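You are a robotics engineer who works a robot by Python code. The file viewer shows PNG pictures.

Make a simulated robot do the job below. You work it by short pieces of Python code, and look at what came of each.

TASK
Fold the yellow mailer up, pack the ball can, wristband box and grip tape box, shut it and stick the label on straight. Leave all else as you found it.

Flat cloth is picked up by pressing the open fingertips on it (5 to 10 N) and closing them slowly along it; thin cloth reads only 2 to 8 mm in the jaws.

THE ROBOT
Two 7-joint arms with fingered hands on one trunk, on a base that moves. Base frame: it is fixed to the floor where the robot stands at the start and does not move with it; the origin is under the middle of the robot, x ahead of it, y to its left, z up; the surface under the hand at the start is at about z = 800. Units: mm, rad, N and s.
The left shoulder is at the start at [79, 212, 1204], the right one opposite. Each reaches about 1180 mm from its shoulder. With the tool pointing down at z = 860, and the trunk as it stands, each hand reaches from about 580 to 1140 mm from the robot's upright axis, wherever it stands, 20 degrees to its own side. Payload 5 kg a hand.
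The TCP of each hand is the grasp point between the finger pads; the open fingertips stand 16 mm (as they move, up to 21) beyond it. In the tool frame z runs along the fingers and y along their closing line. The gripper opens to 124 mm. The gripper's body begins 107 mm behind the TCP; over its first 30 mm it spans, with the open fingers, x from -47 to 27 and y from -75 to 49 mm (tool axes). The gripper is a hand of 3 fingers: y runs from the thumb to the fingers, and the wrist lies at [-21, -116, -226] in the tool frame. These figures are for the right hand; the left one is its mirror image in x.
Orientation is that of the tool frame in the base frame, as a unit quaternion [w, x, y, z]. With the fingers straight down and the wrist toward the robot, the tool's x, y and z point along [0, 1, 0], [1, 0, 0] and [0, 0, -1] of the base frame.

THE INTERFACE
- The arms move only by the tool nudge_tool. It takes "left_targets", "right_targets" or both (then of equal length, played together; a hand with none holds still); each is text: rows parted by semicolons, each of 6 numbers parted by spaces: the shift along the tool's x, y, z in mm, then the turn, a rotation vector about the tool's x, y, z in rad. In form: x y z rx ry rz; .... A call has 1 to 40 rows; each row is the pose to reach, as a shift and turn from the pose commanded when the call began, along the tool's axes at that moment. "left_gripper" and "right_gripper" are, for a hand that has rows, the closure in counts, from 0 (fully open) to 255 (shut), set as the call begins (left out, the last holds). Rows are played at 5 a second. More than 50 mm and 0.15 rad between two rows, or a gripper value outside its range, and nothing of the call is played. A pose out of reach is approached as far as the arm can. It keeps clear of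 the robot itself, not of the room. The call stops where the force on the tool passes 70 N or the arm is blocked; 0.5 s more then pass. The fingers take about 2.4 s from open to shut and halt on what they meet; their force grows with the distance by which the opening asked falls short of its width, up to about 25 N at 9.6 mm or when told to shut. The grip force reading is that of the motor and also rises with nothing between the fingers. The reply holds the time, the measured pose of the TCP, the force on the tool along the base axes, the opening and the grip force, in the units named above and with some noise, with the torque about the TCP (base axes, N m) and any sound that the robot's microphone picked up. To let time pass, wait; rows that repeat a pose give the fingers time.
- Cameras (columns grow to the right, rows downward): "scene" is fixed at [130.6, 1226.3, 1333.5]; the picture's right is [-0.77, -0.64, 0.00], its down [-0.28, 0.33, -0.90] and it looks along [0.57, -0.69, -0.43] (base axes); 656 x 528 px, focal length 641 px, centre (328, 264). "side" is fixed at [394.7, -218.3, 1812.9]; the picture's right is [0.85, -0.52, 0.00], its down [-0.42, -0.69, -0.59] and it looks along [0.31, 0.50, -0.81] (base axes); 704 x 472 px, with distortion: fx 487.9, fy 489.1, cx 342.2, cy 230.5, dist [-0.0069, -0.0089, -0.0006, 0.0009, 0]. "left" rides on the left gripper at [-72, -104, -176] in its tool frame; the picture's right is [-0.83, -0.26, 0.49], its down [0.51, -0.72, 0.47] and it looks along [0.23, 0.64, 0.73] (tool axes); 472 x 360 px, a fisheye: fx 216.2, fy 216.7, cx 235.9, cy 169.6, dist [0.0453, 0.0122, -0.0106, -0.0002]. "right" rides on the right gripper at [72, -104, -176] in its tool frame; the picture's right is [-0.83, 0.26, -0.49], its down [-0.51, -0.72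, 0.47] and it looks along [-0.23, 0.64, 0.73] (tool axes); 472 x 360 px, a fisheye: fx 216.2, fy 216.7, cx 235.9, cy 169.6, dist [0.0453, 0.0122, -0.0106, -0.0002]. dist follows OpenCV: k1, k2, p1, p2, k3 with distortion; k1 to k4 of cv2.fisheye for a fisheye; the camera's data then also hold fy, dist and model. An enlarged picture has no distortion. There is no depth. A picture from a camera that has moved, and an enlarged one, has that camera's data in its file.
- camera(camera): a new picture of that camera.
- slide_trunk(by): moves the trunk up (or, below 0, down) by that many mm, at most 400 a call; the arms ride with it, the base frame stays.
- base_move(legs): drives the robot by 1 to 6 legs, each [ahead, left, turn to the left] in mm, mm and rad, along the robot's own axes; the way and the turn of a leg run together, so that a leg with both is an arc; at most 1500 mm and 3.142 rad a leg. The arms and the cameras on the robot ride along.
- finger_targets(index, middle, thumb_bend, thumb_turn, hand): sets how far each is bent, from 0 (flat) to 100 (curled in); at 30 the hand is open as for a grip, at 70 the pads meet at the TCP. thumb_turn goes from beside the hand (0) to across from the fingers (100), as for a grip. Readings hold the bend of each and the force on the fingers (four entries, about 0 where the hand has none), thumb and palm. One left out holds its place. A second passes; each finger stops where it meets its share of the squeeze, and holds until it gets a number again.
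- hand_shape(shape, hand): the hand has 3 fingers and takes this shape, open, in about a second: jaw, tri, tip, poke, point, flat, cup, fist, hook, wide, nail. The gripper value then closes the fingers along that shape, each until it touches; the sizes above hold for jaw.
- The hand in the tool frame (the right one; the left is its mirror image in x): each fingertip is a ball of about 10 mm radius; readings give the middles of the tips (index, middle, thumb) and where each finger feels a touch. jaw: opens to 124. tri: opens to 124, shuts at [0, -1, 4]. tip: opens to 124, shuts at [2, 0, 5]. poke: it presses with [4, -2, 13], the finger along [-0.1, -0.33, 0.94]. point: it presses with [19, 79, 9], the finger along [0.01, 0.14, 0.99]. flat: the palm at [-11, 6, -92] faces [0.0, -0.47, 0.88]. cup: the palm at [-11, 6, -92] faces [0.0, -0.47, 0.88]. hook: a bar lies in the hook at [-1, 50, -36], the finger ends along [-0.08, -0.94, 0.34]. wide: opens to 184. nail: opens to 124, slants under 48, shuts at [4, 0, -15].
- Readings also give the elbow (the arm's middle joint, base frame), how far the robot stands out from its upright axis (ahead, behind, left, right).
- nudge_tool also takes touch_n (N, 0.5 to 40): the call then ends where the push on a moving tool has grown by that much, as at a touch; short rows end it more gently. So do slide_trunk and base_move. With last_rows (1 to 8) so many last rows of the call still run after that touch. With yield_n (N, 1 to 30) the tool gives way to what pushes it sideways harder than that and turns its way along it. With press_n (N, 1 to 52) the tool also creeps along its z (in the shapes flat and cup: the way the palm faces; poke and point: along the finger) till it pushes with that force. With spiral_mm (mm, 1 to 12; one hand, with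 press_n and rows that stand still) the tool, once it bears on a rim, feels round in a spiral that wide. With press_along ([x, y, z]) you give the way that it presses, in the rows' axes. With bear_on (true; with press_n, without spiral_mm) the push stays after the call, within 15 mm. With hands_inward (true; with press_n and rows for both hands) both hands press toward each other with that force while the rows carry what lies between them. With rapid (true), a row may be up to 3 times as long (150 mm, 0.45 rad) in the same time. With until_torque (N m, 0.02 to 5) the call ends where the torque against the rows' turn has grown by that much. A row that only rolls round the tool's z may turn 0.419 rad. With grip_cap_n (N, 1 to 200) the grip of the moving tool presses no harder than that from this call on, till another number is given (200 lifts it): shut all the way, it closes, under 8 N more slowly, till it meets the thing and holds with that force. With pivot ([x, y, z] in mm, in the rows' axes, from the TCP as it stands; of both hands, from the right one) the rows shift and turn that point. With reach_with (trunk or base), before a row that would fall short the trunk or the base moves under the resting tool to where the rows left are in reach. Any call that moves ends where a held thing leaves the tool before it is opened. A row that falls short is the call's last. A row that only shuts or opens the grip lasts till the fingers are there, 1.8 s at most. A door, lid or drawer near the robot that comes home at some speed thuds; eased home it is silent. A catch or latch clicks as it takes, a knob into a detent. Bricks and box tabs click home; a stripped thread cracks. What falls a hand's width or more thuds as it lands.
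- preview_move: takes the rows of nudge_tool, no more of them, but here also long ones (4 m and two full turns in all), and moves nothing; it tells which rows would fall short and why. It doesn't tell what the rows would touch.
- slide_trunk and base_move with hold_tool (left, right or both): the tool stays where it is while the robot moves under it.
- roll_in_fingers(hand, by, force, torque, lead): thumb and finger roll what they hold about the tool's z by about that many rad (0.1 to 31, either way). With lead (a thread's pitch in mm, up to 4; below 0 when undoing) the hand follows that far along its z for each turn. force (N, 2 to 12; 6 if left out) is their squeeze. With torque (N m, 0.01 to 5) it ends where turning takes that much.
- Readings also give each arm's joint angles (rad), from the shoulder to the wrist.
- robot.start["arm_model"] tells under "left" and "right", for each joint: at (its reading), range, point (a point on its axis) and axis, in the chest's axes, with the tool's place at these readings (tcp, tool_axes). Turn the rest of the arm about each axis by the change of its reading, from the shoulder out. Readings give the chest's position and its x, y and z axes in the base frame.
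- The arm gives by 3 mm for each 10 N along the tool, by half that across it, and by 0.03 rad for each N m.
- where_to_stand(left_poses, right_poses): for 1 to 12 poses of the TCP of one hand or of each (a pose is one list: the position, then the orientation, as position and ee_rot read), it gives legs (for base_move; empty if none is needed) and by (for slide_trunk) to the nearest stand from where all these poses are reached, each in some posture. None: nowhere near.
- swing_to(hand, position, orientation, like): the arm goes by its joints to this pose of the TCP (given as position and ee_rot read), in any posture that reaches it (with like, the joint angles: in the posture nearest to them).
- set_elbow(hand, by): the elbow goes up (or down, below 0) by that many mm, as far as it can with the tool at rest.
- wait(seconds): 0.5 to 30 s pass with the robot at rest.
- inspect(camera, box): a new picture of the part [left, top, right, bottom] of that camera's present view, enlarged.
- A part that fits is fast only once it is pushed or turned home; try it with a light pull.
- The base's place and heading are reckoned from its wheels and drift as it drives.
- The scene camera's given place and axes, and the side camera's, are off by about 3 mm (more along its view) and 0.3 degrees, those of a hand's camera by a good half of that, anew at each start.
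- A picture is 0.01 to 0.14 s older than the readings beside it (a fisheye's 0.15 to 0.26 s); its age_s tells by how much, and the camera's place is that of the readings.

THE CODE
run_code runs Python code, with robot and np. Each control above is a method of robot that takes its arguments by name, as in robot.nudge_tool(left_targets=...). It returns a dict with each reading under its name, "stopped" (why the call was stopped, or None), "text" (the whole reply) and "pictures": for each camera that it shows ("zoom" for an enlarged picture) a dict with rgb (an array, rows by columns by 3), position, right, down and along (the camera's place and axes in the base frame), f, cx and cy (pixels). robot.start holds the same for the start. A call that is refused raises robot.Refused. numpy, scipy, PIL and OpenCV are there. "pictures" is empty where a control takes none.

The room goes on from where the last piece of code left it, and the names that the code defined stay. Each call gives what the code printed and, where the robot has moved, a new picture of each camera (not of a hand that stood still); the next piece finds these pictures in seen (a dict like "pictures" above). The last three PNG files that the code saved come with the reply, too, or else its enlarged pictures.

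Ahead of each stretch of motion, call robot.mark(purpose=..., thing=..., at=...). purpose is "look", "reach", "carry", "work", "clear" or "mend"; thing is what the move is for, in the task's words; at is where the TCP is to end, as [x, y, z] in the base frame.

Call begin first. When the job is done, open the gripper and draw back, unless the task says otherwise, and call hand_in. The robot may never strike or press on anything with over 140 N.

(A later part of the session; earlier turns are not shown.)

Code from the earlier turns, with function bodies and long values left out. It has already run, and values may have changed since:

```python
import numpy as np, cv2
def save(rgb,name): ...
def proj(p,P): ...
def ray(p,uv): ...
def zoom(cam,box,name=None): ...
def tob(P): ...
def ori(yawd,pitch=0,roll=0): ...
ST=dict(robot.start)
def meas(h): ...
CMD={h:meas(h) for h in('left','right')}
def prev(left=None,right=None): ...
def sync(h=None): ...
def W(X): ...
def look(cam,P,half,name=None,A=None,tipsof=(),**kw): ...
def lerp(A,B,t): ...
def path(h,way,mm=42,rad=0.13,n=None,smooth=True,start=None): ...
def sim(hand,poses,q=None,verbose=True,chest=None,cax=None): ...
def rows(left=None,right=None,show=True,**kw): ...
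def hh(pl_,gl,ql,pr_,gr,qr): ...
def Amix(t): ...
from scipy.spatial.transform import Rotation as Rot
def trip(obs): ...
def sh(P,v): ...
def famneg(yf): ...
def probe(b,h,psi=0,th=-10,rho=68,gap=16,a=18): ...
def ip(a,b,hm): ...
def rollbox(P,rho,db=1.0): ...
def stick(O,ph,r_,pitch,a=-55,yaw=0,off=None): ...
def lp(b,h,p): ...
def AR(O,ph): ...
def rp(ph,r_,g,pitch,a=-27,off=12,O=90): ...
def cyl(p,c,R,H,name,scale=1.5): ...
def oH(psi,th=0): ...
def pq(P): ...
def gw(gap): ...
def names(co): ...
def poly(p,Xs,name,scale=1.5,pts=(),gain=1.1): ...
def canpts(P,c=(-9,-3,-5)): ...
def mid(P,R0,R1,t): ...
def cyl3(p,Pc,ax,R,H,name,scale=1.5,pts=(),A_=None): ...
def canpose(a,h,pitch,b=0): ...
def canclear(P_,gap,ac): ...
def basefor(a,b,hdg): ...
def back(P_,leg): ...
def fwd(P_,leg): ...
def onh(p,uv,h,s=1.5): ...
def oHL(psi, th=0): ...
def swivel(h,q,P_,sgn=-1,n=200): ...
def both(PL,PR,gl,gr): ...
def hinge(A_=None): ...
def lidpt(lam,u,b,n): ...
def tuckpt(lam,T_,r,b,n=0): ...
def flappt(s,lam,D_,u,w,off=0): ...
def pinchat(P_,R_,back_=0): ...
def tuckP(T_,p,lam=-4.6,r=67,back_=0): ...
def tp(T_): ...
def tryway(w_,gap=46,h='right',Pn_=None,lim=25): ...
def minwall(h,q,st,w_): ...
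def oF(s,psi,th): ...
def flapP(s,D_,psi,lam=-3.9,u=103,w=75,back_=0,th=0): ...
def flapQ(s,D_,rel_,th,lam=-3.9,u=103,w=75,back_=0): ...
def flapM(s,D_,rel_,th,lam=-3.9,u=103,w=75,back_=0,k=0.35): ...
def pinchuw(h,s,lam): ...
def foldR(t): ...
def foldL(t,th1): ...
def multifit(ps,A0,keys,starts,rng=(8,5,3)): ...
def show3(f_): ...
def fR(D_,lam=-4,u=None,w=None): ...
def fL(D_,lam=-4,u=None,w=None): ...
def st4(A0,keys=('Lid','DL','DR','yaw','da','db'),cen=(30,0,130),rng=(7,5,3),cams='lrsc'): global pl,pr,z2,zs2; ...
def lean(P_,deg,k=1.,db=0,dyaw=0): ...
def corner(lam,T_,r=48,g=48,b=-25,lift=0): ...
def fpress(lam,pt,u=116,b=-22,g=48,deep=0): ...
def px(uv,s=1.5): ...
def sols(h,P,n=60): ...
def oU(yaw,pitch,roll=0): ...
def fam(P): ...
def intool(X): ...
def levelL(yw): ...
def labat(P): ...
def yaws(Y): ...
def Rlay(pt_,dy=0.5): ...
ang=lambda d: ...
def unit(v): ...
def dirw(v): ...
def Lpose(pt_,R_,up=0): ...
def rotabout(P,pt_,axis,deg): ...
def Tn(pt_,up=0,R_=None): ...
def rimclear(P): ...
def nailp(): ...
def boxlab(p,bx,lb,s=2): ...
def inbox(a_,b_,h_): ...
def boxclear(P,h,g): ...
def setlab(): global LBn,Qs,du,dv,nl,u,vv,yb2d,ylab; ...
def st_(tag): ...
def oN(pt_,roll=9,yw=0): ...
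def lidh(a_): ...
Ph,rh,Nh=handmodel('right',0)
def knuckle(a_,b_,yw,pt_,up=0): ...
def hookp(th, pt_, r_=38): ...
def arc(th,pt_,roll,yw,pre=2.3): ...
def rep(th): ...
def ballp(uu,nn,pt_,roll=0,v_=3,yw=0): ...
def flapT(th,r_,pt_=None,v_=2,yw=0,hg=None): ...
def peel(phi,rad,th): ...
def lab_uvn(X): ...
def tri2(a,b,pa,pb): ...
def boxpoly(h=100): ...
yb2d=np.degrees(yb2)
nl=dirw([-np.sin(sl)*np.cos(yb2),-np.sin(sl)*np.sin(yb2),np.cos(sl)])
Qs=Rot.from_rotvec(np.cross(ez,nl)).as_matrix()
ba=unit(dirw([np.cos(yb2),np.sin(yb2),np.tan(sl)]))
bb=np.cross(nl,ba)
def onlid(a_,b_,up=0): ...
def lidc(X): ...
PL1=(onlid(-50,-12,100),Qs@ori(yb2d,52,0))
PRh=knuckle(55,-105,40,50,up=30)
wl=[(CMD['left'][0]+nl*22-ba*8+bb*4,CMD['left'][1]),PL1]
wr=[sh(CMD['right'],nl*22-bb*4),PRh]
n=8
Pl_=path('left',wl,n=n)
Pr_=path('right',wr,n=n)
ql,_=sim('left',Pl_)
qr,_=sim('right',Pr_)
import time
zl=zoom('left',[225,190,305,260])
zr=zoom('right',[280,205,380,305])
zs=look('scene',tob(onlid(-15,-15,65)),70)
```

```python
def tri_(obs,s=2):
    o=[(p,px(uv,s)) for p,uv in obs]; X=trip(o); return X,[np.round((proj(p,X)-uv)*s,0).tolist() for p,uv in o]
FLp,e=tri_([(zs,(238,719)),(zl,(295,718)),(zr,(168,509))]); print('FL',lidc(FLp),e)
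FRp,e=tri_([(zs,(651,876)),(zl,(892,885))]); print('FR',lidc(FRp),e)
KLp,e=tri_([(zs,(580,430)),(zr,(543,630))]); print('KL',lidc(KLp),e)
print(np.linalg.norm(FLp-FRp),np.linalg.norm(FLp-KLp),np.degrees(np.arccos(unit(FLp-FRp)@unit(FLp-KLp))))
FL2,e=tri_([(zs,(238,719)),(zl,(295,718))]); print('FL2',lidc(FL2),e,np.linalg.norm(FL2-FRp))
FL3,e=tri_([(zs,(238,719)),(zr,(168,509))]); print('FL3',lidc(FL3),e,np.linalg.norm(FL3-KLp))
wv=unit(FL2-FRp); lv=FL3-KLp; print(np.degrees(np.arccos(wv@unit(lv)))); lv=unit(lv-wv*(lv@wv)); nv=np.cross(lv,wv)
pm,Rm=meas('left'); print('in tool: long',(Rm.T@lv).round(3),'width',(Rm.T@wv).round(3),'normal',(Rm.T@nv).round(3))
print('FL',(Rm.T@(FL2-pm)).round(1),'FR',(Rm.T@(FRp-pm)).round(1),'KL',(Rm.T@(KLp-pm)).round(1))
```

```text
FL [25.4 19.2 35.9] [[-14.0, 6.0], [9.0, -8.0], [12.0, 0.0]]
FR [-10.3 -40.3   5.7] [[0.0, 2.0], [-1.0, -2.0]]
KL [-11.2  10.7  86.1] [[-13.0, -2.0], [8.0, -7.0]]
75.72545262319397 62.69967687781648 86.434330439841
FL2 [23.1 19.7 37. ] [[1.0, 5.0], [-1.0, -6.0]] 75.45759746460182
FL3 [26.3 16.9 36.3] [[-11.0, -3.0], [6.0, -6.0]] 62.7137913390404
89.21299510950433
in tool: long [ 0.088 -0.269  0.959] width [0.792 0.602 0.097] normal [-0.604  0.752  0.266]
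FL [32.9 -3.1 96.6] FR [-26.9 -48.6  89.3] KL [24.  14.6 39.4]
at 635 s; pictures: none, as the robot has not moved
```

```python
wT=Rm.T@wv; lT=Rm.T@lv; pFar=Rm.T@((FL2+FRp)/2-pm); pH1=pFar-76*lT
def labR(al,yw=0,rl=0):
    a_=np.radians(al); l_=ba*np.cos(a_)-nl*np.sin(a_); Ld=np.array([l_,bb,np.cross(l_,bb)]).T
    Lt=np.array([lT,wT,np.cross(lT,wT)]).T
    return Rot.from_rotvec(nl*np.radians(yw)).as_matrix()@Rot.from_rotvec(ba*np.radians(rl)).as_matrix()@Ld@Lt.T
def labFar(al,a_,b_,up):
    R_=labR(al); return (onlid(a_,b_,up)-R_@pFar,R_)
def labH1(al,a_,b_,up):
    R_=labR(al); return (onlid(a_,b_,up)-R_@pH1,R_)
def labpts(P):
    nT=np.cross(lT,wT); X=[pFar+38*wT,pFar-38*wT,pH1-38*wT,pH1-37*nT]
    return [lidc(P[0]+P[1]@x) for x in X]
PH=labFar(38,58,-20,11)
mid=lerp(CMD['left'],PH,0.4); mid=sh(mid,nl*10)
Pl_=path('left',[mid,PH],rad=0.11)
for P in Pl_: print([x[2] for x in labpts(P)],boxclear(P,'left',0))
ql,_=sim('left',Pl_); print(lidc(PH[0]),hh(PH,0,ql,meas('right'),0,np.array(ST['right_joint angles'])))
PD=labH1(52,58-38-38*np.cos(np.radians(50)),-20,38*np.sin(np.radians(50))+0.5); qd,_=sim('left',path('left',[PD],start=PH),q=ql)
print(lidc(PD[0]),labpts(PD)[2:],boxclear(PD,'left',0),boxclear(PD,'left',45))
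qr=np.array(ST['right_joint angles'])
for yw,pt_ in((30,45),(40,40),(40,45),(40,50),(46,45)):
    P=knuckle(42,-20,yw,pt_); q,mw,m6,es=minwall('right',qr,meas('right'),[sh(P,nl*25),P]); Z_=Ph@P[1].T; k=(Z_@nl-rh).argmin()
    print(yw,pt_,int(mw),hh(PD,0,qd,P,0,q),hh(PD,45,qd,P,0,q),Ph[k].round(),q.round(2))
print(prev(left=Pl_)['text'][:60])
```

```text
[np.float64(37.8), np.float64(9.5), np.float64(69.0), np.float64(64.7)] (67, 'thumb', [-81.0, -15.0, 182.0], 161)
[np.float64(36.8), np.float64(12.2), np.float64(70.0), np.float64(61.4)] (64, 'thumb', [-76.0, -18.0, 179.0], 149)
[np.float64(33.9), np.float64(13.6), np.float64(69.5), np.float64(56.6)] (60, 'thumb', [-71.0, -22.0, 175.0], 136)
[np.float64(29.2), np.float64(13.4), np.float64(67.3), np.float64(50.1)] (54, 'thumb', [-65.0, -25.0, 169.0], 122)
[np.float64(23.5), np.float64(12.7), np.float64(64.3), np.float64(43.0)] (48, 'thumb', [-59.0, -28.0, 163.0], 108)
[np.float64(17.2), np.float64(11.7), np.float64(61.0), np.float64(35.7)] (41, 'thumb', [-53.0, -31.0, 156.0], 95)
[np.float64(11.0), np.float64(11.0), np.float64(57.8), np.float64(28.6)] (35, 'thumb', [-47.0, -34.0, 150.0], 83)
left q [ 0.34 -0.06 -0.78  1.7  -1.64 -0.97  2.02] err 0.0 elbow [-606.  269.   73.] wrist [-289.  -33.  138.] {'tab': 121, 'wall': 547, 'board': 457}
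[-20.  -15.8  67.6] (92, 'thumb', 'middle')
left q [ 0.29 -0.13 -0.7   1.76 -1.39 -0.93  1.66] err 0.2 elbow [-626.  235.   76.] wrist [-287.  -34.  173.] {'tab': 132, 'wall': 547, 'board': 460}
[-19.7 -15.8  43.6] [array([ -4.4, -58. ,  29.6]), array([-33.6, -20. ,   6.8])] (17, 'thumb', [-48.0, -34.0, 132.0], 117) (4, 'thumb', [-31.0, -35.0, 115.0], 105)
30 45 183 (10, 'index', 'middle') (15, 'thumb', 'middle') [-15.  27.  -7.] [ 1.02  0.56 -0.79  1.7   0.85 -1.74 -2.66]
40 40 185 (17, 'index', 'middle') (23, 'thumb', 'middle') [-15.  27.  -7.] [ 1.07  0.55 -0.82  1.63  0.92 -1.79 -2.84]
40 45 180 (18, 'thumb', 'middle') (20, 'thumb', 'middle') [-15.  27.  -7.] [ 1.03  0.58 -0.8   1.69  0.9  -1.71 -2.83]
40 50 176 (18, 'thumb', 'middle') (19, 'thumb', 'middle') [-15.  27.  -7.] [ 0.98  0.61 -0.78  1.75  0.86 -1.64 -2.83]
46 45 179 (23, 'thumb', 'middle') (25, 'thumb', 'middle') [-15.  27.  -7.] [ 1.04  0.59 -0.81  1.69  0.92 -1.7  -2.94]
every row is in reach
left fingertips at the last pose, as n
at 635 s; pictures: scene, side
```

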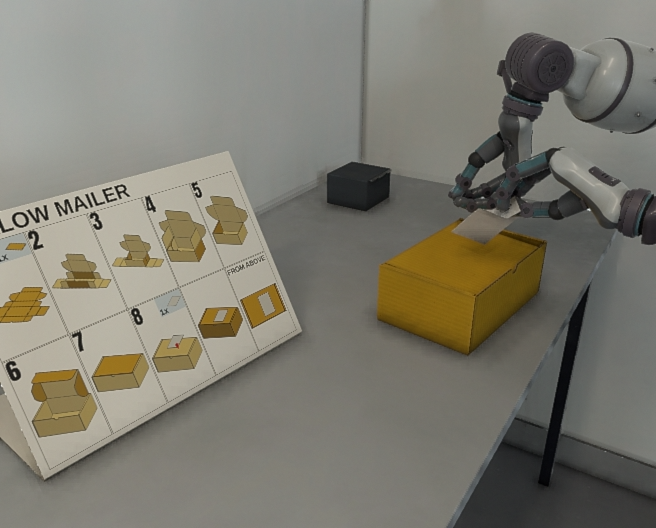

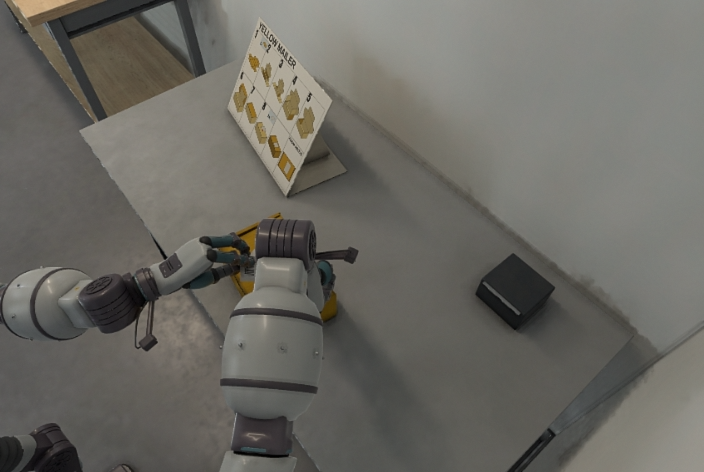

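```python
PH=labFar(38,58,-20,13)
mid=sh(lerp(CMD['left'],PH,0.35),nl*12)
Pl_=path('left',[mid,PH],rad=0.11)
robot.mark(purpose='carry',thing='label',at=PH[0].tolist())
r=rows(left=Pl_+[PH])
print(ST['left_fingertips'],ST['left_touch'],ST['left_finger forces'])
time.sleep(0.4)
zl=zoom('left',[225,185,315,265]); save(np.clip(cv2.resize(zl['rgb'],None,fx=2,fy=2,interpolation=cv2.INTER_CUBIC)*1.3,0,255),'zl.png')
zs=look('scene',tob(onlid(15,-20,35)),70); save(np.clip(cv2.resize(zs['rgb'],None,fx=2,fy=2,interpolation=cv2.INTER_CUBIC)*1.5,0,255),'zs.png')
zr=zoom('right',[240,190,380,330]); save(np.clip(cv2.resize(zr['rgb'],None,fx=2,fy=2,interpolation=cv2.INTER_CUBIC)*1.5,0,255),'zr.png')
```

```text
t 637.1 stopped: None ["left joints allow a turn about the tool's z of: [5.76, -1.92]", 'stops so far: 1']
  l tcp [-38.5 -17.6 165.4] F [0.2 0.8 0. ] gap 0.2 ff [5.9, 0.9, 0.0, 0.0, 5.9, 0.1] elb [-585.  291.   74.] 
     tips [[-31.3, -23.7, 172.6], [-33.5, -2.1, 158.6], [-39.7, -22.0, 157.0]]
  r tcp [  44.7 -123.3  151.4] F [-0.3  0.2  0.7] gap 0.0 ff [0.0, 0.0, 0.0, 0.1, 0.1, 0.0] elb [-402. -409.  286.] 
     tips [[48.7, -131.8, 144.1], [37.6, -109.3, 145.4], [48.9, -120.2, 154.7]]
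[[-9.6, 4.8, 5.1], [16.2, 4.8, 5.0], [1.0, -9.2, 2.2]] [[-4.1, -0.6, 3.8], [8.2, 1.7, 3.3], [-3.0, -2.5, 4.5]] [5.9, 0.9, 0.0, 0.0, 5.9, 0.1]
at 637 s; pictures: scene, left, side, zl.png, zs.png, zr.png
```

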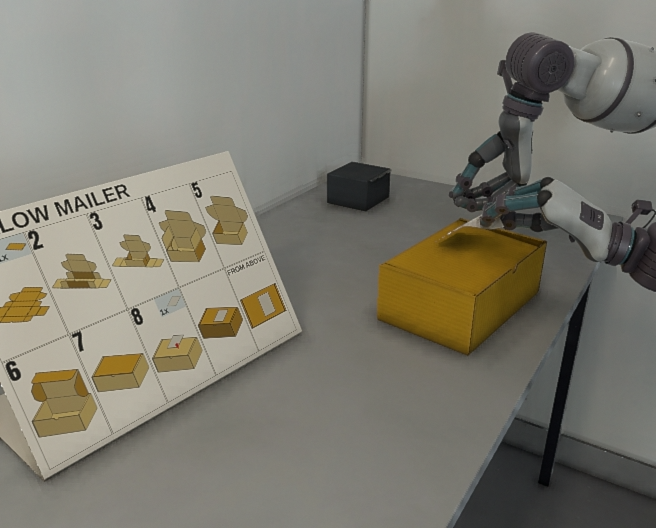

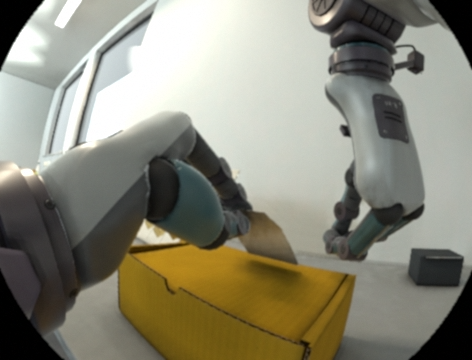

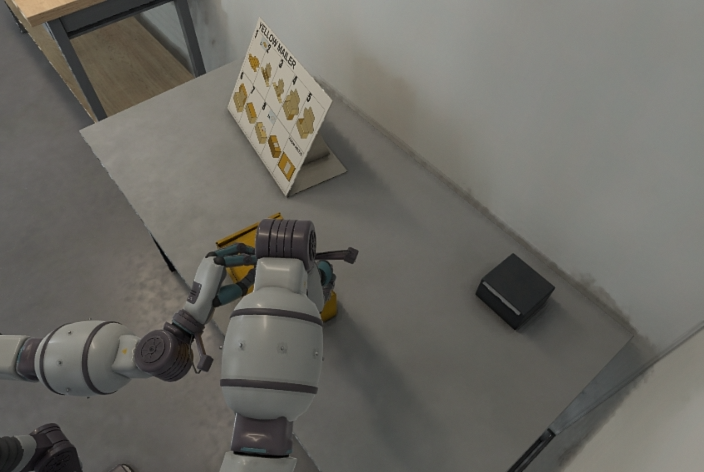

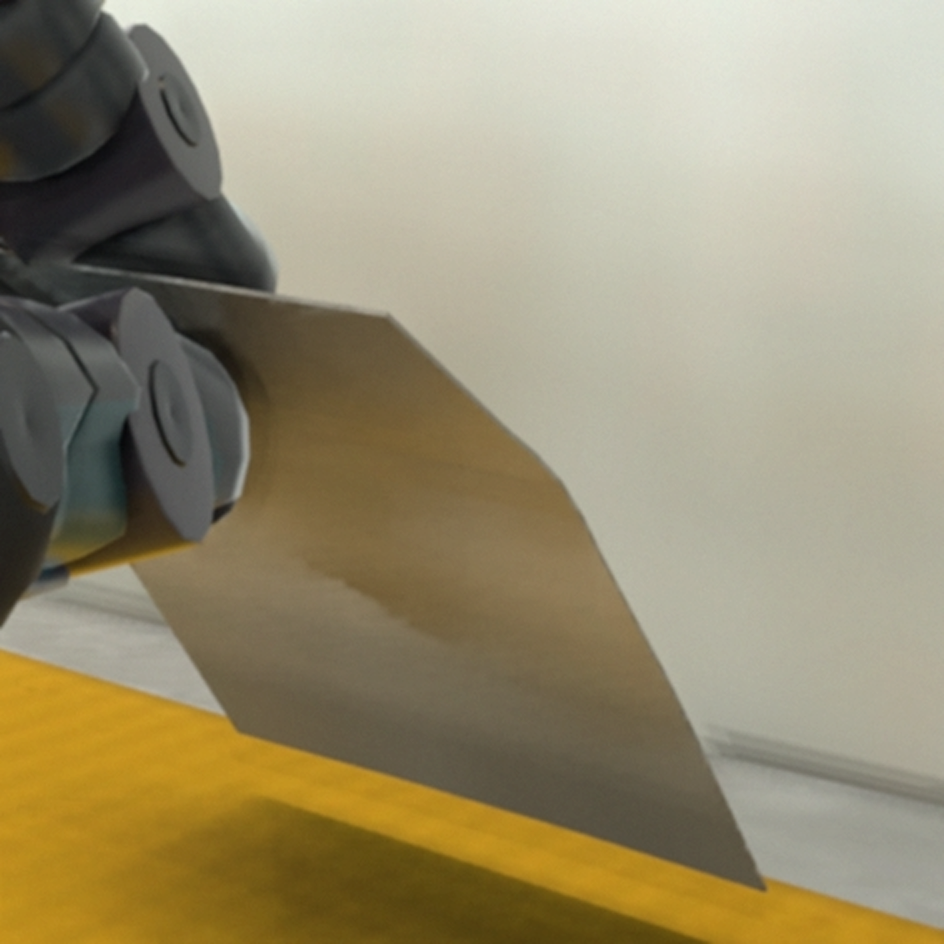

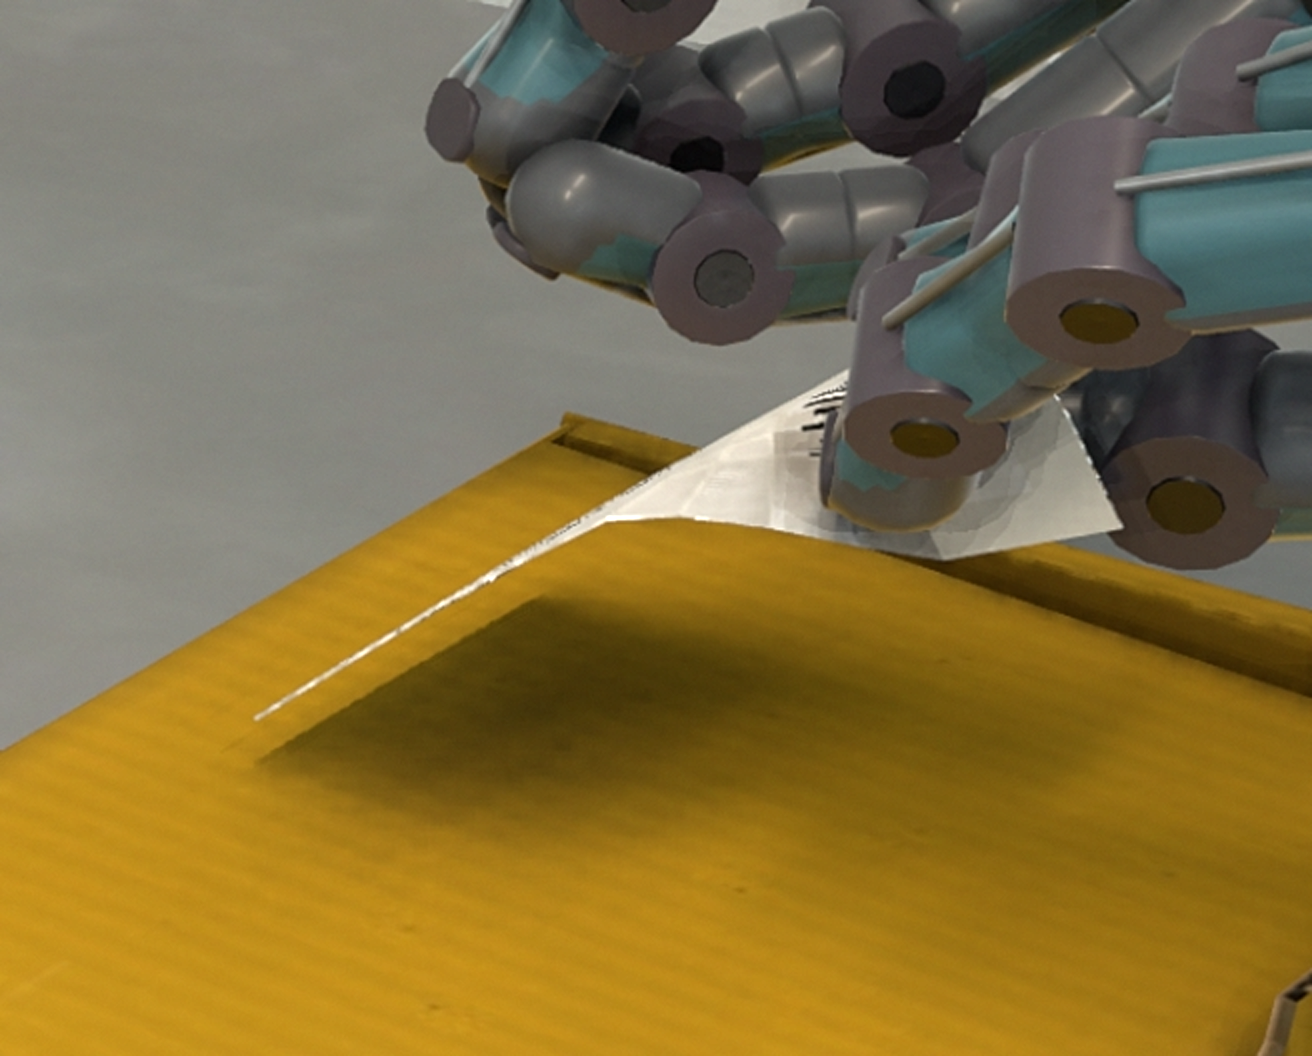

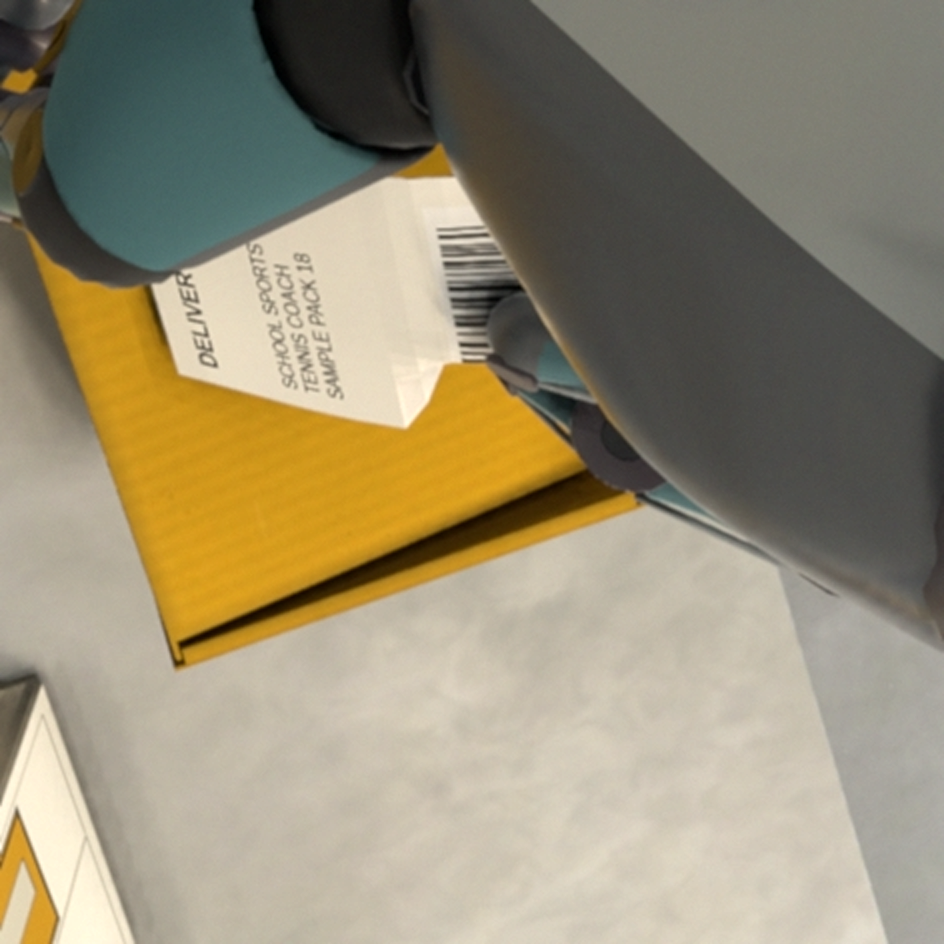

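```python
def rayd(p,uv,s=2):
    d=ray(p,px(uv,s)); d=np.array(d[1] if isinstance(d,tuple) else d); return unit(d)
def plane(p,a,b): return unit(np.cross(rayd(p,a),rayd(p,b)))
def fitedge(p,a,b,s=2,w=5,n=25,ch=2):
    im=np.asarray(p['rgb']).astype(np.float32); g=cv2.GaussianBlur(im[...,ch]/(im.sum(2)+1) if ch==2 else im.sum(2),(0,0),0.8)
    a,b=px(a,s),px(b,s); t=unit(b-a); nn=np.array([-t[1],t[0]]); P=[]
    from scipy.ndimage import map_coordinates as mc
    for k in np.linspace(.06,.94,n):
        c=a+(b-a)*k; o=np.arange(-w,w+.01,.25); pts=c+o[:,None]*nn; v=mc(g,[pts[:,1],pts[:,0]],order=1); d=np.abs(np.gradient(v)); d=np.maximum(d-0.5*d.max(),0); P.append(c+nn*(o*d).sum()/d.sum())
    P=np.array(P); 
    for _ in range(2):
        c=P.mean(0); t_=np.linalg.svd(P-c)[2][0]; res=(P-c)@np.array([-t_[1],t_[0]]); P=P[np.abs(res)<max(2*res.std(),.15)]
    t_=t_*np.sign(t_@t); L=np.linalg.norm(b-a)/2
    return (c-t_*L+.5)*s-.5,(c+t_*L+.5)*s-.5,round(float(res.std()),2)
eL=fitedge(zl,(260,738),(700,871)); eR=fitedge(zr,(179,374),(155,295),w=3); print(eL,eR)
bL1=fitedge(zl,(5,652),(215,712)); bL2=fitedge(zl,(785,882),(940,928)); bR=fitedge(zr,(32,245),(172,640)); print(bL1,bL2,bR)
def dirs(n1,n2):
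    d=unit(np.cross(n1,n2)); d=d*np.sign(d@bb); return round(np.degrees(np.arctan2(-d@ba,d@bb)),2),round(np.degrees(np.arcsin(d@nl)),2)
print('label far edge yaw,roll',dirs(plane(zl,eL[0],eL[1]),plane(zr,eR[0],eR[1])))
print('box back edge  yaw,roll',dirs(plane(zl,(bL1[0]+bL1[1])/2,(bL2[0]+bL2[1])/2),plane(zr,bR[0],bR[1])))
FLp,e=tri_([(zs,(255,718)),(zl,(240,732))]); print('FL',lidc(FLp),e)
FLp,e=tri_([(zr,(179,374)),(zl,(240,732))]); print('FL',lidc(FLp),e)
FLp,e=tri_([(zr,(179,374)),(zs,(255,718))]); print('FL',lidc(FLp),e)
print([lidc(W(onh(zs,uv,101,2))) for uv in((255,765),(545,595))])
```

```text
(array([260.39500547, 736.69542336]), array([700.70740352, 868.65750931]), 0.34) (array([176.94841614, 374.61499434]), array([151.40616406, 296.1000699 ]), 0.07)
(array([  5.26378255, 651.10419218]), array([214.544416 , 713.5671129]), 0.04) (array([784.611389  , 883.31019616]), array([939.50556928, 929.66527049]), 0.05) (array([ 26.79381957, 238.69565819]), array([168.38265075, 633.12892617]), 0.21)
label far edge yaw,roll (np.float64(0.94), np.float64(0.01))
box back edge  yaw,roll (np.float64(0.9), np.float64(0.08))
FL [52.  14.8  7.8] [[1.0, 2.0], [1.0, -2.0]]
FL [54.9 16.2  5.9] [[2.0, 3.0], [5.0, 6.0]]
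FL [54.3 13.   7.2] [[3.0, -3.0], [-8.0, -3.0]]
[array([52.1, 13.1,  0.6]), array([ 51.4, -62.6,   0.6])]
at 637 s; pictures: none, as the robot has not moved
```

```python
pm,Rm=meas('left'); nT=np.cross(lT,wT)
for uv in ((945,558),(1122,528)):
    d=rayd(zs,uv); o=np.array(zs['position'])
    for b_ in (-25,-15,-5,5):
        t=(b_-(o-onlid(0,0))@bb)/(d@bb); X=o+d*t; x=Rm.T@(X-pm)-pH1
        print(uv,b_,lidc(X),'label frame l,w,n',np.round([x@lT,x@wT,x@nT],1),round(np.hypot(x@wT,x@nT),1))
print(lidc(pm+Rm@pH1))
qr=np.array(ST['right_joint angles'])
for al,h1 in((52,30),(58,28),(64,27)):
    PD=labH1(al,-6,-18,h1); qd,_=sim('left',path('left',[PD]),verbose=False)
    for yw,pt_ in((40,45),(46,45)):
        P=knuckle(43,-20,yw,pt_); q,mw,m6,es=minwall('right',qr,meas('right'),[sh(P,nl*25),P])
        print(al,yw,pt_,labpts(PD)[3],hh(PD,0,qd,P,0,q),hh(PD,45,qd,P,0,q),boxclear(PD,'left',0)[0],boxclear(PD,'left',40)[0])
```

```text
(945, 558) -25 [-21.5 -25.   42.2] label frame l,w,n [ -3.9  -2.9 -24.5] 24.7
(945, 558) -15 [-25.8 -15.   46.9] label frame l,w,n [-10.1   7.1 -23.5] 24.6
(945, 558) -5 [-30.1  -5.   51.5] label frame l,w,n [-16.4  17.1 -22.5] 28.2
(945, 558) 5 [-34.3   5.   56.2] label frame l,w,n [-22.6  27.  -21.5] 34.6
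(1122, 528) -25 [-44.  -25.   53.7] label frame l,w,n [-28.7  -3.  -29.3] 29.4
(1122, 528) -15 [-48.  -15.   58.2] label frame l,w,n [-34.6   7.  -28.2] 29.1
(1122, 528) -5 [-52.   -5.   62.7] label frame l,w,n [-40.6  17.  -27.2] 32.0
(1122, 528) 5 [-56.1   5.   67.2] label frame l,w,n [-46.6  27.  -26.1] 37.5
[ -3.4 -22.1  59.2]
52 40 45 [-35.2 -18.    7.2] (21, 'index', 'middle') (23, 'thumb', 'middle') 17 6
52 46 45 [-35.2 -18.    7.2] (26, 'thumb', 'middle') (27, 'thumb', 'middle') 17 6
58 40 45 [-37.4 -18.    8.4] (20, 'index', 'middle') (24, 'thumb', 'middle') 19 7
58 46 45 [-37.4 -18.    8.4] (25, 'index', 'middle') (28, 'thumb', 'middle') 19 7
64 40 45 [-39.3 -18.   10.8] (18, 'cam', 'arm') (18, 'cam', 'arm') 21 9
64 46 45 [-39.3 -18.   10.8] (23, 'cam', 'arm') (23, 'cam', 'arm') 21 9
at 637 s; pictures: none, as the robot has not moved
```

```python
Pn=[labH1(al,a_,b_,h_) for al,a_,b_,h_ in((38,-1,-18.5,57),(38,-1,-18,53),(40,-2,-18,49),(43,-3.5,-18,44.5),(47,-5,-18,39.5),(51,-6,-18,34.5),(55,-7,-18,30),(58,-7,-18,26.5))]
robot.mark(purpose='carry',thing='label',at=Pn[-1][0].tolist())
r=rows(left=Pn+[Pn[-1]])
print(ST['left_fingertips'],ST['left_touch'],ST['left_finger forces'])
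time.sleep(0.4)
zl=zoom('left',[225,175,325,265]); save(np.clip(cv2.resize(zl['rgb'],None,fx=2,fy=2,interpolation=cv2.INTER_CUBIC)*1.3,0,255),'zl.png')
zs=look('scene',tob(onlid(15,-20,25)),70); save(np.clip(cv2.resize(zs['rgb'],None,fx=2,fy=2,interpolation=cv2.INTER_CUBIC)*1.5,0,255),'zs.png')
zr=zoom('right',[240,190,380,330]); save(np.clip(cv2.resize(zr['rgb'],None,fx=2,fy=2,interpolation=cv2.INTER_CUBIC)*1.5,0,255),'zr.png')
```

```text
t 639.2 stopped: None ["left joints allow a turn about the tool's z of: [6.109, -2.094]", 'stops so far: 1']
  l tcp [-36.8 -14.3 136.8] F [-0.   0.4  0. ] gap 0.2 ff [5.9, 0.9, 0.1, 0.0, 6.0, 0.1] elb [-567.  291.   77.] 
     tips [[-27.7, -20.8, 140.8], [-34.2, 1.7, 129.9], [-40.7, -18.1, 129.0]]
  r tcp [  43.7 -123.4  152.2] F [-0.1  0.5  0. ] gap 0.0 ff [0.0, 0.0, 0.0, 0.1, 0.1, 0.0] elb [-402. -409.  286.] 
     tips [[47.8, -131.9, 144.9], [36.6, -109.4, 146.2], [48.0, -120.3, 155.5]]
[[-9.6, 4.8, 5.1], [16.2, 4.8, 5.0], [1.0, -9.2, 2.2]] [[-4.3, -1.5, 3.7], [7.8, 1.1, 4.0], [-4.6, -2.3, 4.1]] [5.9, 0.9, 0.1, 0.0, 6.0, 0.1]
at 639 s; pictures: scene, left, side, zl.png, zs.png, zr.png
```

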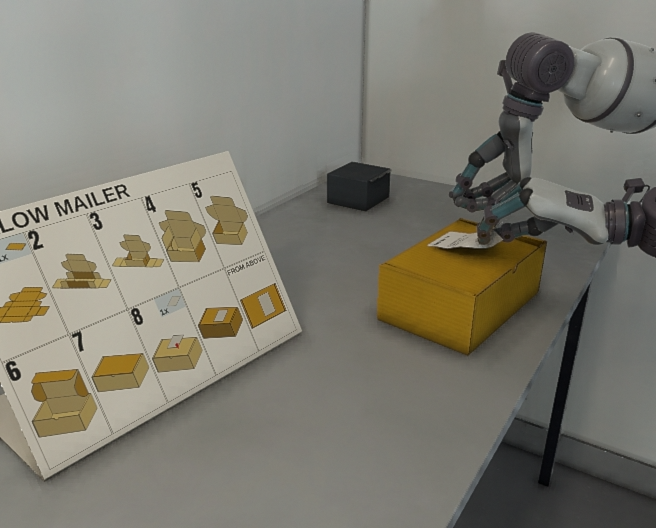

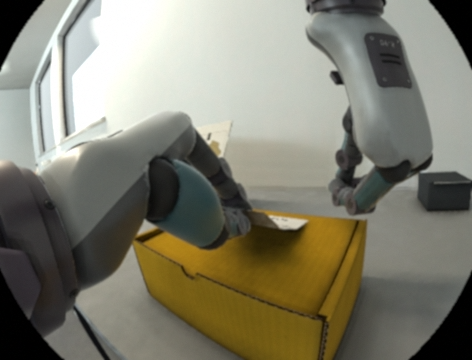

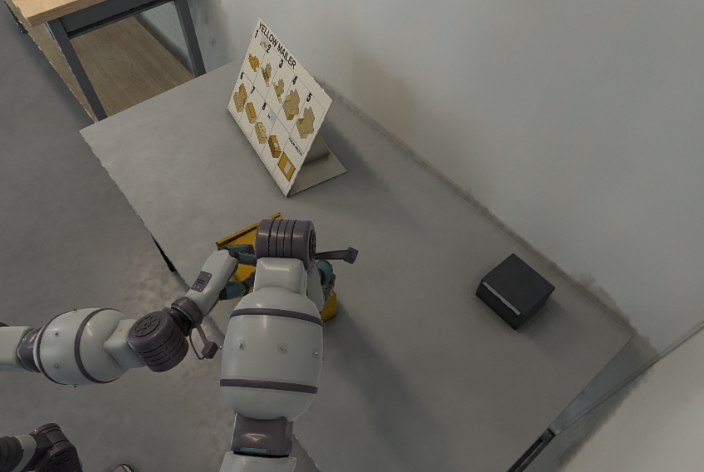

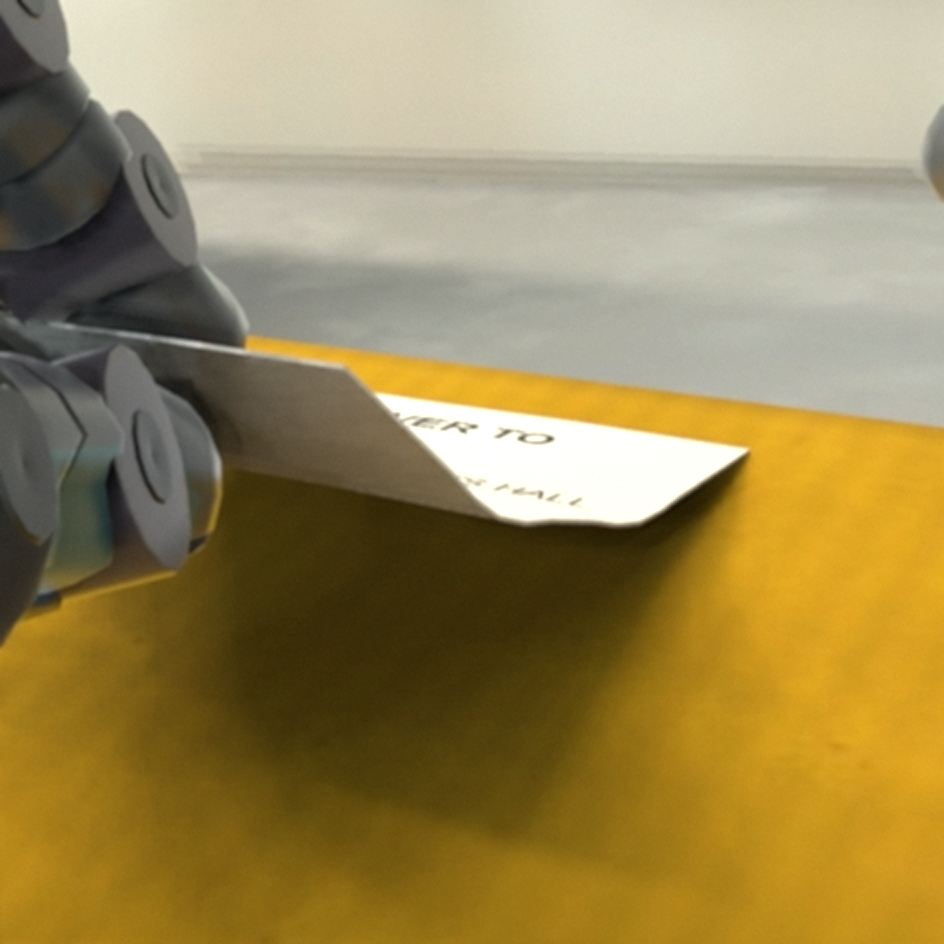

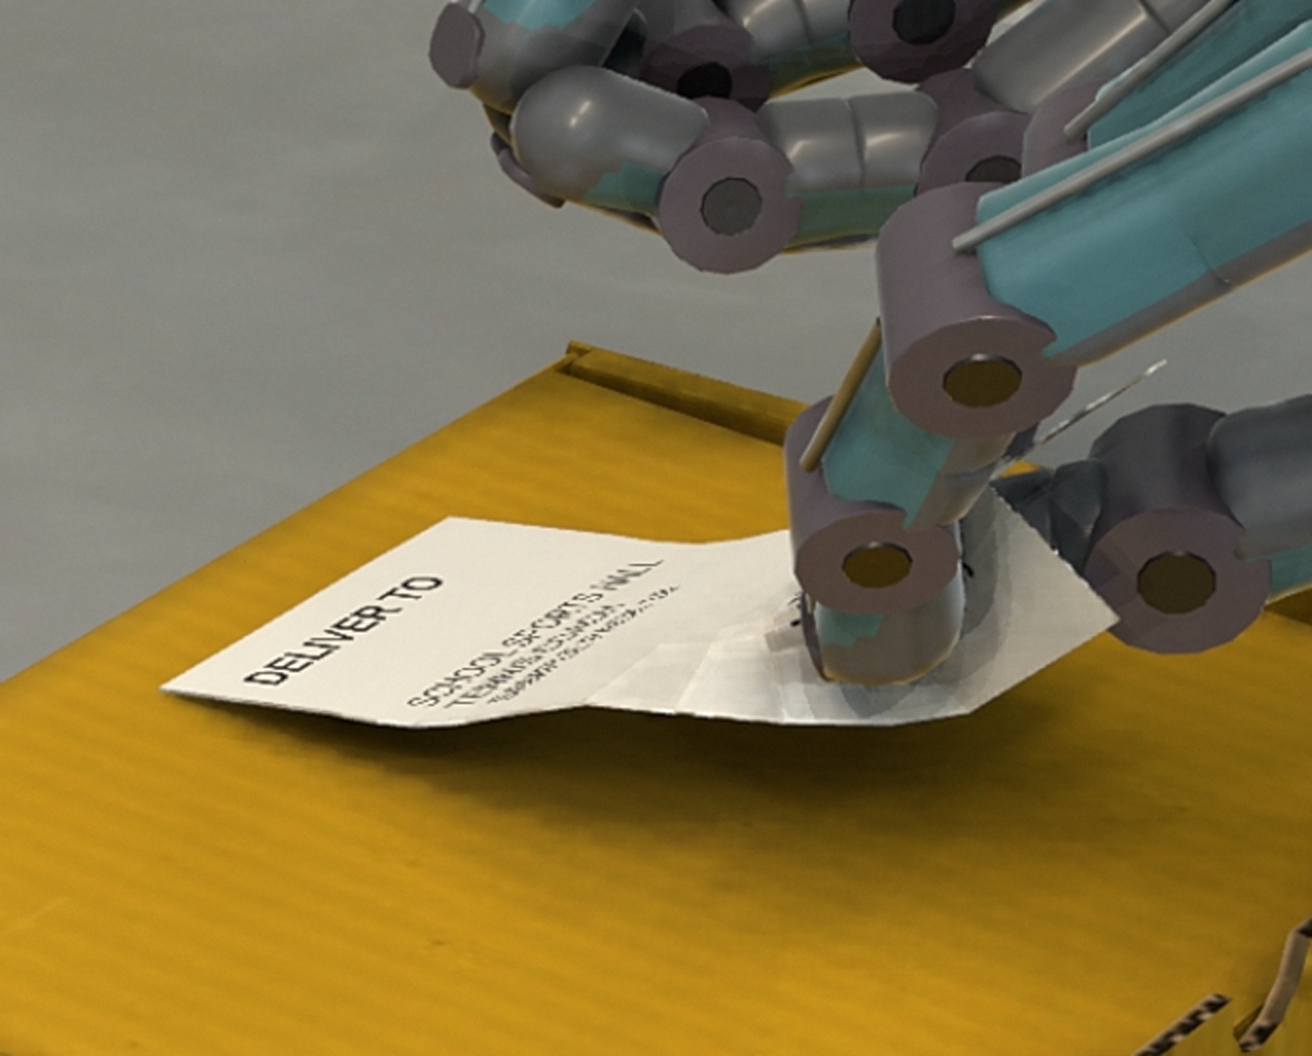

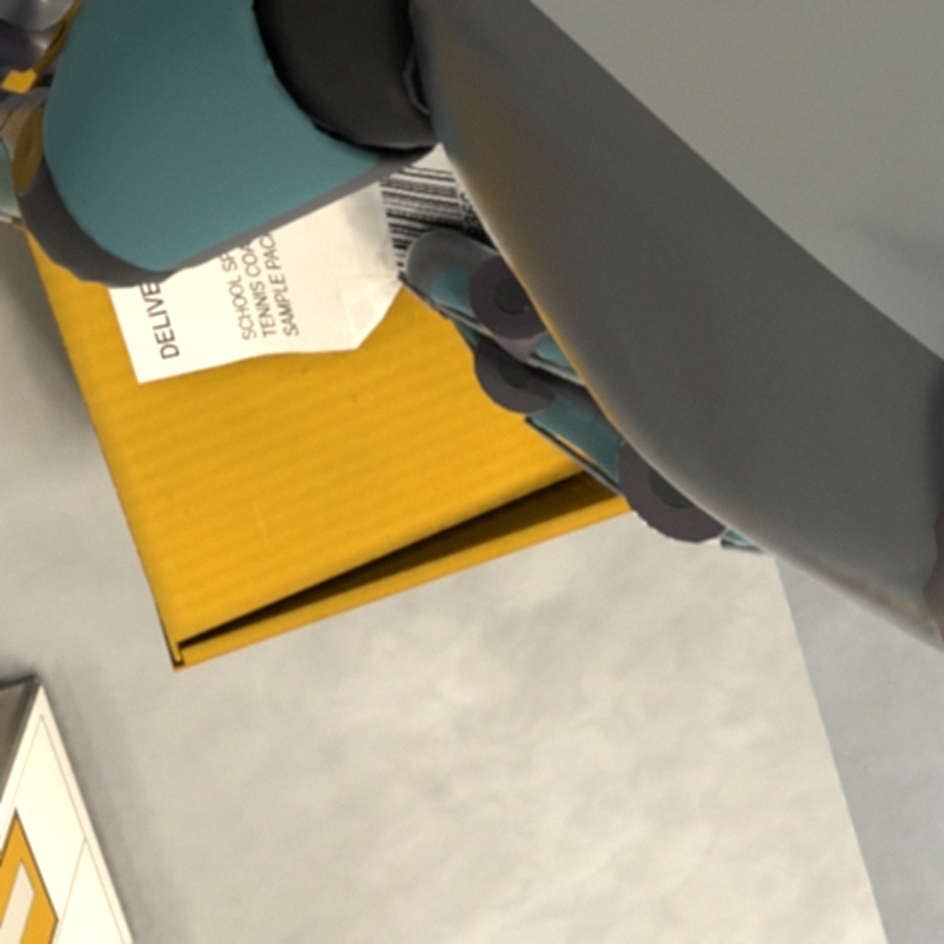

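```python
def onl(p,uv,up=0.3,s=2):
    d=rayd(p,uv,s); o=np.array(p['position']); return o+d*((onlid(0,0,up)-o)@nl)/(d@nl)
def skew(p,e,up=0.3):
    d=lidc(onl(p,e[0],up))-lidc(onl(p,e[1],up)); d=onl(p,e[0],up)-onl(p,e[1],up); d=d*np.sign(d@bb); return round(float(np.degrees(np.arctan2(-d@ba,d@bb))),2)
eS=fitedge(zs,(175,681),(440,522),w=3); bS=fitedge(zs,(10,678),(545,372),w=3)
print('scene',skew(zs,eS),skew(zs,bS,-1),eS[2],bS[2],lidc(onl(zs,(161,689))),lidc(onl(zs,(448,517))))
eL=fitedge(zl,(390,396),(735,447),w=3); bL=fitedge(zl,(260,338),(935,427),w=3); print('left',skew(zl,eL),skew(zl,bL,-1),eL[2],bL[2],lidc(onl(zl,(750,450))))
eR=fitedge(zr,(138,378),(110,294),w=3); bR=fitedge(zr,(32,245),(172,640)); print('right',skew(zr,eR),skew(zr,bR,-1),eR[2],bR[2],lidc(onl(zr,(139,382))))
X,e=tri_([(zs,(161,689)),(zr,(139,382))]); print(lidc(X),e)
X,e=tri_([(zs,(448,517)),(zl,(750,450))]); print(lidc(X),e)
X,e=tri_([(zs,(700,543)),(zl,(635,526))]); print('hinge2 right',lidc(X),e)
X,e=tri_([(zs,(425,727)),(zr,(262,353))]); print('hinge2 left',lidc(X),e)
```

```text
scene 0.31 0.26 0.16 0.05 [62.8 19.2  0.3] [ 63.3 -55.7   0.3]
left 0.63 0.57 0.16 0.04 [ 64.1 -55.9   0.3]
right 0.26 0.98 0.04 0.2 [66.9 21.   0.3]
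[65.  19.5  0.6] [[-15.0, -6.0], [5.0, -6.0]]
[ 63.6 -56.    0.3] [[-0.0, -1.0], [-0.0, 1.0]]
hinge2 right [ 26.  -56.3   8. ] [[1.0, 4.0], [1.0, -4.0]]
hinge2 left [28.1 18.5  7.6] [[-23.0, -7.0], [7.0, -8.0]]
at 639 s; pictures: none, as the robot has not moved
```

```python
print(ST['right_fingertips'])
def knk(a_,b_,yw,pt_,up=0):
    R_=Qs@oU(yb2d+yw,pt_); Z_=Ph@R_.T; k=(Z_@nl-rh).argmin(); return (onlid(a_,b_,up)+nl*rh[k]-Z_[k],R_),k
Lsurf=np.array([onlid(a_,b_,n_) for b_ in np.linspace(-57,20,20) for a_,n_ in zip(np.r_[np.linspace(17,-8,10),np.linspace(-8,-34,8)],np.r_[np.linspace(3,26,10),np.linspace(26,53,8)])])
qr=np.array(ST['right_joint angles']); qL=np.array(ST['left_joint angles'])
for yw in (40,50,60):
  for pt_ in (20,30,38,45):
    P,k=knk(44,-18,yw,pt_); q,mw,m6,es=minwall('right',qr,meas('right'),[sh(P,nl*20),P])
    X=P[0]+Ph@P[1].T; D=np.linalg.norm(X[:,None]-Lsurf[None],axis=2).min(1)-rh
    hs=np.sort((X-onlid(0,0))@nl-rh)
    print(yw,pt_,'wall',int(mw),'row2 clear',D.min().round(0),Ph[D.argmin()].round(),'contact',Ph[k].round(),rh[k].round(),hh(meas('left'),0,qL,P,0,q),hh(meas('left'),45,qL,P,0,q)[0],es[-1],q.round(2))
```

```text
[[9.3, 5.9, 4.6], [-15.8, 4.4, 3.6], [-0.8, -5.9, 1.9]]
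40 20 wall 182 row2 clear -8.0 [-14.  48. -35.] contact [ 9. 10.  4.] 10.0 (-3, 'index', 'middle') 3 (-281, -291, 324) [ 1.26  0.49 -1.06  1.47  1.12 -1.96 -2.75]
40 30 wall 184 row2 clear 6.0 [-14.  48. -35.] contact [-15.  27.  -7.] 12.0 (15, 'index', 'middle') 22 (-308, -297, 287) [ 1.13  0.49 -0.87  1.53  0.93 -1.9  -2.84]
40 38 wall 186 row2 clear 2.0 [-14.  48. -35.] contact [-15.  27.  -7.] 12.0 (16, 'index', 'middle') 22 (-332, -321, 275) [ 1.07  0.55 -0.84  1.64  0.89 -1.79 -2.83]
40 45 wall 179 row2 clear -2.0 [-14.  48. -35.] contact [-15.  27.  -7.] 12.0 (18, 'index', 'middle') 24 (-354, -340, 265) [ 1.02  0.59 -0.81  1.72  0.85 -1.69 -2.82]
50 20 wall 176 row2 clear -6.0 [-15.  27.  -7.] contact [ 9. 10.  4.] 10.0 (5, 'thumb', 'middle') 10 (-281, -297, 330) [ 1.27  0.51 -1.1   1.49  1.1  -1.96 -2.9 ]
50 30 wall 182 row2 clear 9.0 [-14.  48. -35.] contact [-15.  27.  -7.] 12.0 (22, 'index', 'middle') 28 (-303, -310, 306) [ 1.18  0.53 -0.96  1.54  0.98 -1.86 -2.97]
50 38 wall 176 row2 clear 4.0 [-14.  48. -35.] contact [-15.  27.  -7.] 12.0 (24, 'index', 'middle') 31 (-327, -334, 292) [ 1.12  0.58 -0.91  1.63  0.95 -1.75 -2.97]
50 45 wall 171 row2 clear 1.0 [-14.  48. -35.] contact [-15.  27.  -7.] 12.0 (26, 'index', 'middle') 32 (-350, -354, 281) [ 1.06  0.63 -0.87  1.71  0.92 -1.64 -2.97]
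60 20 wall 171 row2 clear -6.0 [-15.  27.  -7.] contact [ 9. 10.  4.] 10.0 (12, 'thumb', 'middle') 18 (-268, -317, 377) [ 1.4   0.56 -1.31  1.52  1.2  -1.85 -2.97]
60 30 wall 175 row2 clear 12.0 [-14.  48. -35.] contact [-15.  27.  -7.] 12.0 (29, 'index', 'middle') 35 (-276, -345, 397) [ 1.44  0.62 -1.36  1.54  1.23 -1.64 -2.97]
60 38 wall 174 row2 clear 8.0 [-14.  48. -35.] contact [-15.  27.  -7.] 12.0 (31, 'index', 'middle') 39 (-300, -373, 386) [ 1.38  0.69 -1.31  1.63  1.19 -1.52 -2.97]
60 45 wall 169 row2 clear 5.0 [-14.  48. -35.] contact [-15.  27.  -7.] 12.0 (33, 'index', 'middle') 40 (-320, -396, 381) [ 1.35  0.75 -1.29  1.7   1.16 -1.4  -2.97]
at 639 s; pictures: none, as the robot has not moved
```

```python
PP,k=knk(45,-18,48,32)
Pr_=path('right',[sh(PP,nl*24-bb*22+ba*4),sh(PP,nl*11)],mm=25,rad=0.1)
for P in Pr_:
    X=P[0]+Ph@P[1].T; print((np.linalg.norm(X[:,None]-Lsurf[None],axis=2).min(1)-rh).min().round(),hh(meas('left'),0,qL,P,0,None)[0],end='; ')
sim('right',Pr_); t=prev(right=Pr_)['text']; print(t[:40])
assert t.startswith('every row')
robot.mark(purpose='reach',thing='label',at=PP[0].tolist())
r=rows(right=Pr_,show=False)
r=rows(right=[sh(PP,nl*d) for d in (8,5,3,1,-1,-3,-5,-7)],touch_n=2.5)
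print(lidc(meas('right')[0])-lidc(PP[0]),ST['right_touch'],ST['right_finger forces'],ST['left_force'],ST['left_fingertips'])
time.sleep(0.4)
zl=zoom('left',[225,175,325,265]); save(np.clip(cv2.resize(zl['rgb'],None,fx=2,fy=2,interpolation=cv2.INTER_CUBIC)*1.3,0,255),'zl.png')
zs=look('scene',tob(onlid(15,-20,25)),70); save(np.clip(cv2.resize(zs['rgb'],None,fx=2,fy=2,interpolation=cv2.INTER_CUBIC)*1.5,0,255),'zs.png')
```

```text
45.0 76; 37.0 62; 30.0 48; 24.0 35; 16.0 21; right q [ 1.14  0.52 -0.89  1.57  0.94 -1.88 -2.97] err 0.2 elbow [-310. -309.  293.] wrist [ 16. -22. 384.] {'tab': 253, 'wall': 178, 'board': 317}
every row is in reach
right fingertips a
t 642.9 stopped: stopped in row 8 (right hand): the force on the tool changed by as much as was asked; the commanded pose now lies on the row's line, as far along as the tool got ["right joints allow a turn about the tool's z of: [3.316, -1.222]", 'stops so far: 1', "stopped in row 8 (right hand): the force on the tool changed by as much as was asked; the commanded pose now lies on the row's line, as far along as the tool got"]
  l tcp [-36.3 -13.9 138.2] F [ 0.4 -0.8  0.8] gap 0.2 ff [6.0, 0.9, 0.1, 0.0, 6.0, 0.0] elb [-564.  287.   81.] 
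     tips [[-27.2, -20.4, 142.1], [-33.7, 2.1, 131.4], [-40.2, -17.7, 130.4]]
  r tcp [ 58.9 -30.2 118.2] F [-1.   0.3  1.3] gap 0.0 ff [0.0, 0.0, 0.1, 0.0, 0.1, 0.1] elb [-292. -339.  354.] 
     tips [[61.5, -37.6, 110.6], [48.7, -18.3, 112.2], [64.6, -24.7, 119.4]]
[-0.5  0.5 -3.7] None [0.0, 0.0, 0.1, 0.0, 0.1, 0.1] [0.6, -0.7, 0.8] [[-9.6, 4.8, 5.1], [16.2, 4.8, 5.0], [1.0, -9.2, 2.2]]
at 643 s; pictures: scene, right, side, zl.png, zs.png
```

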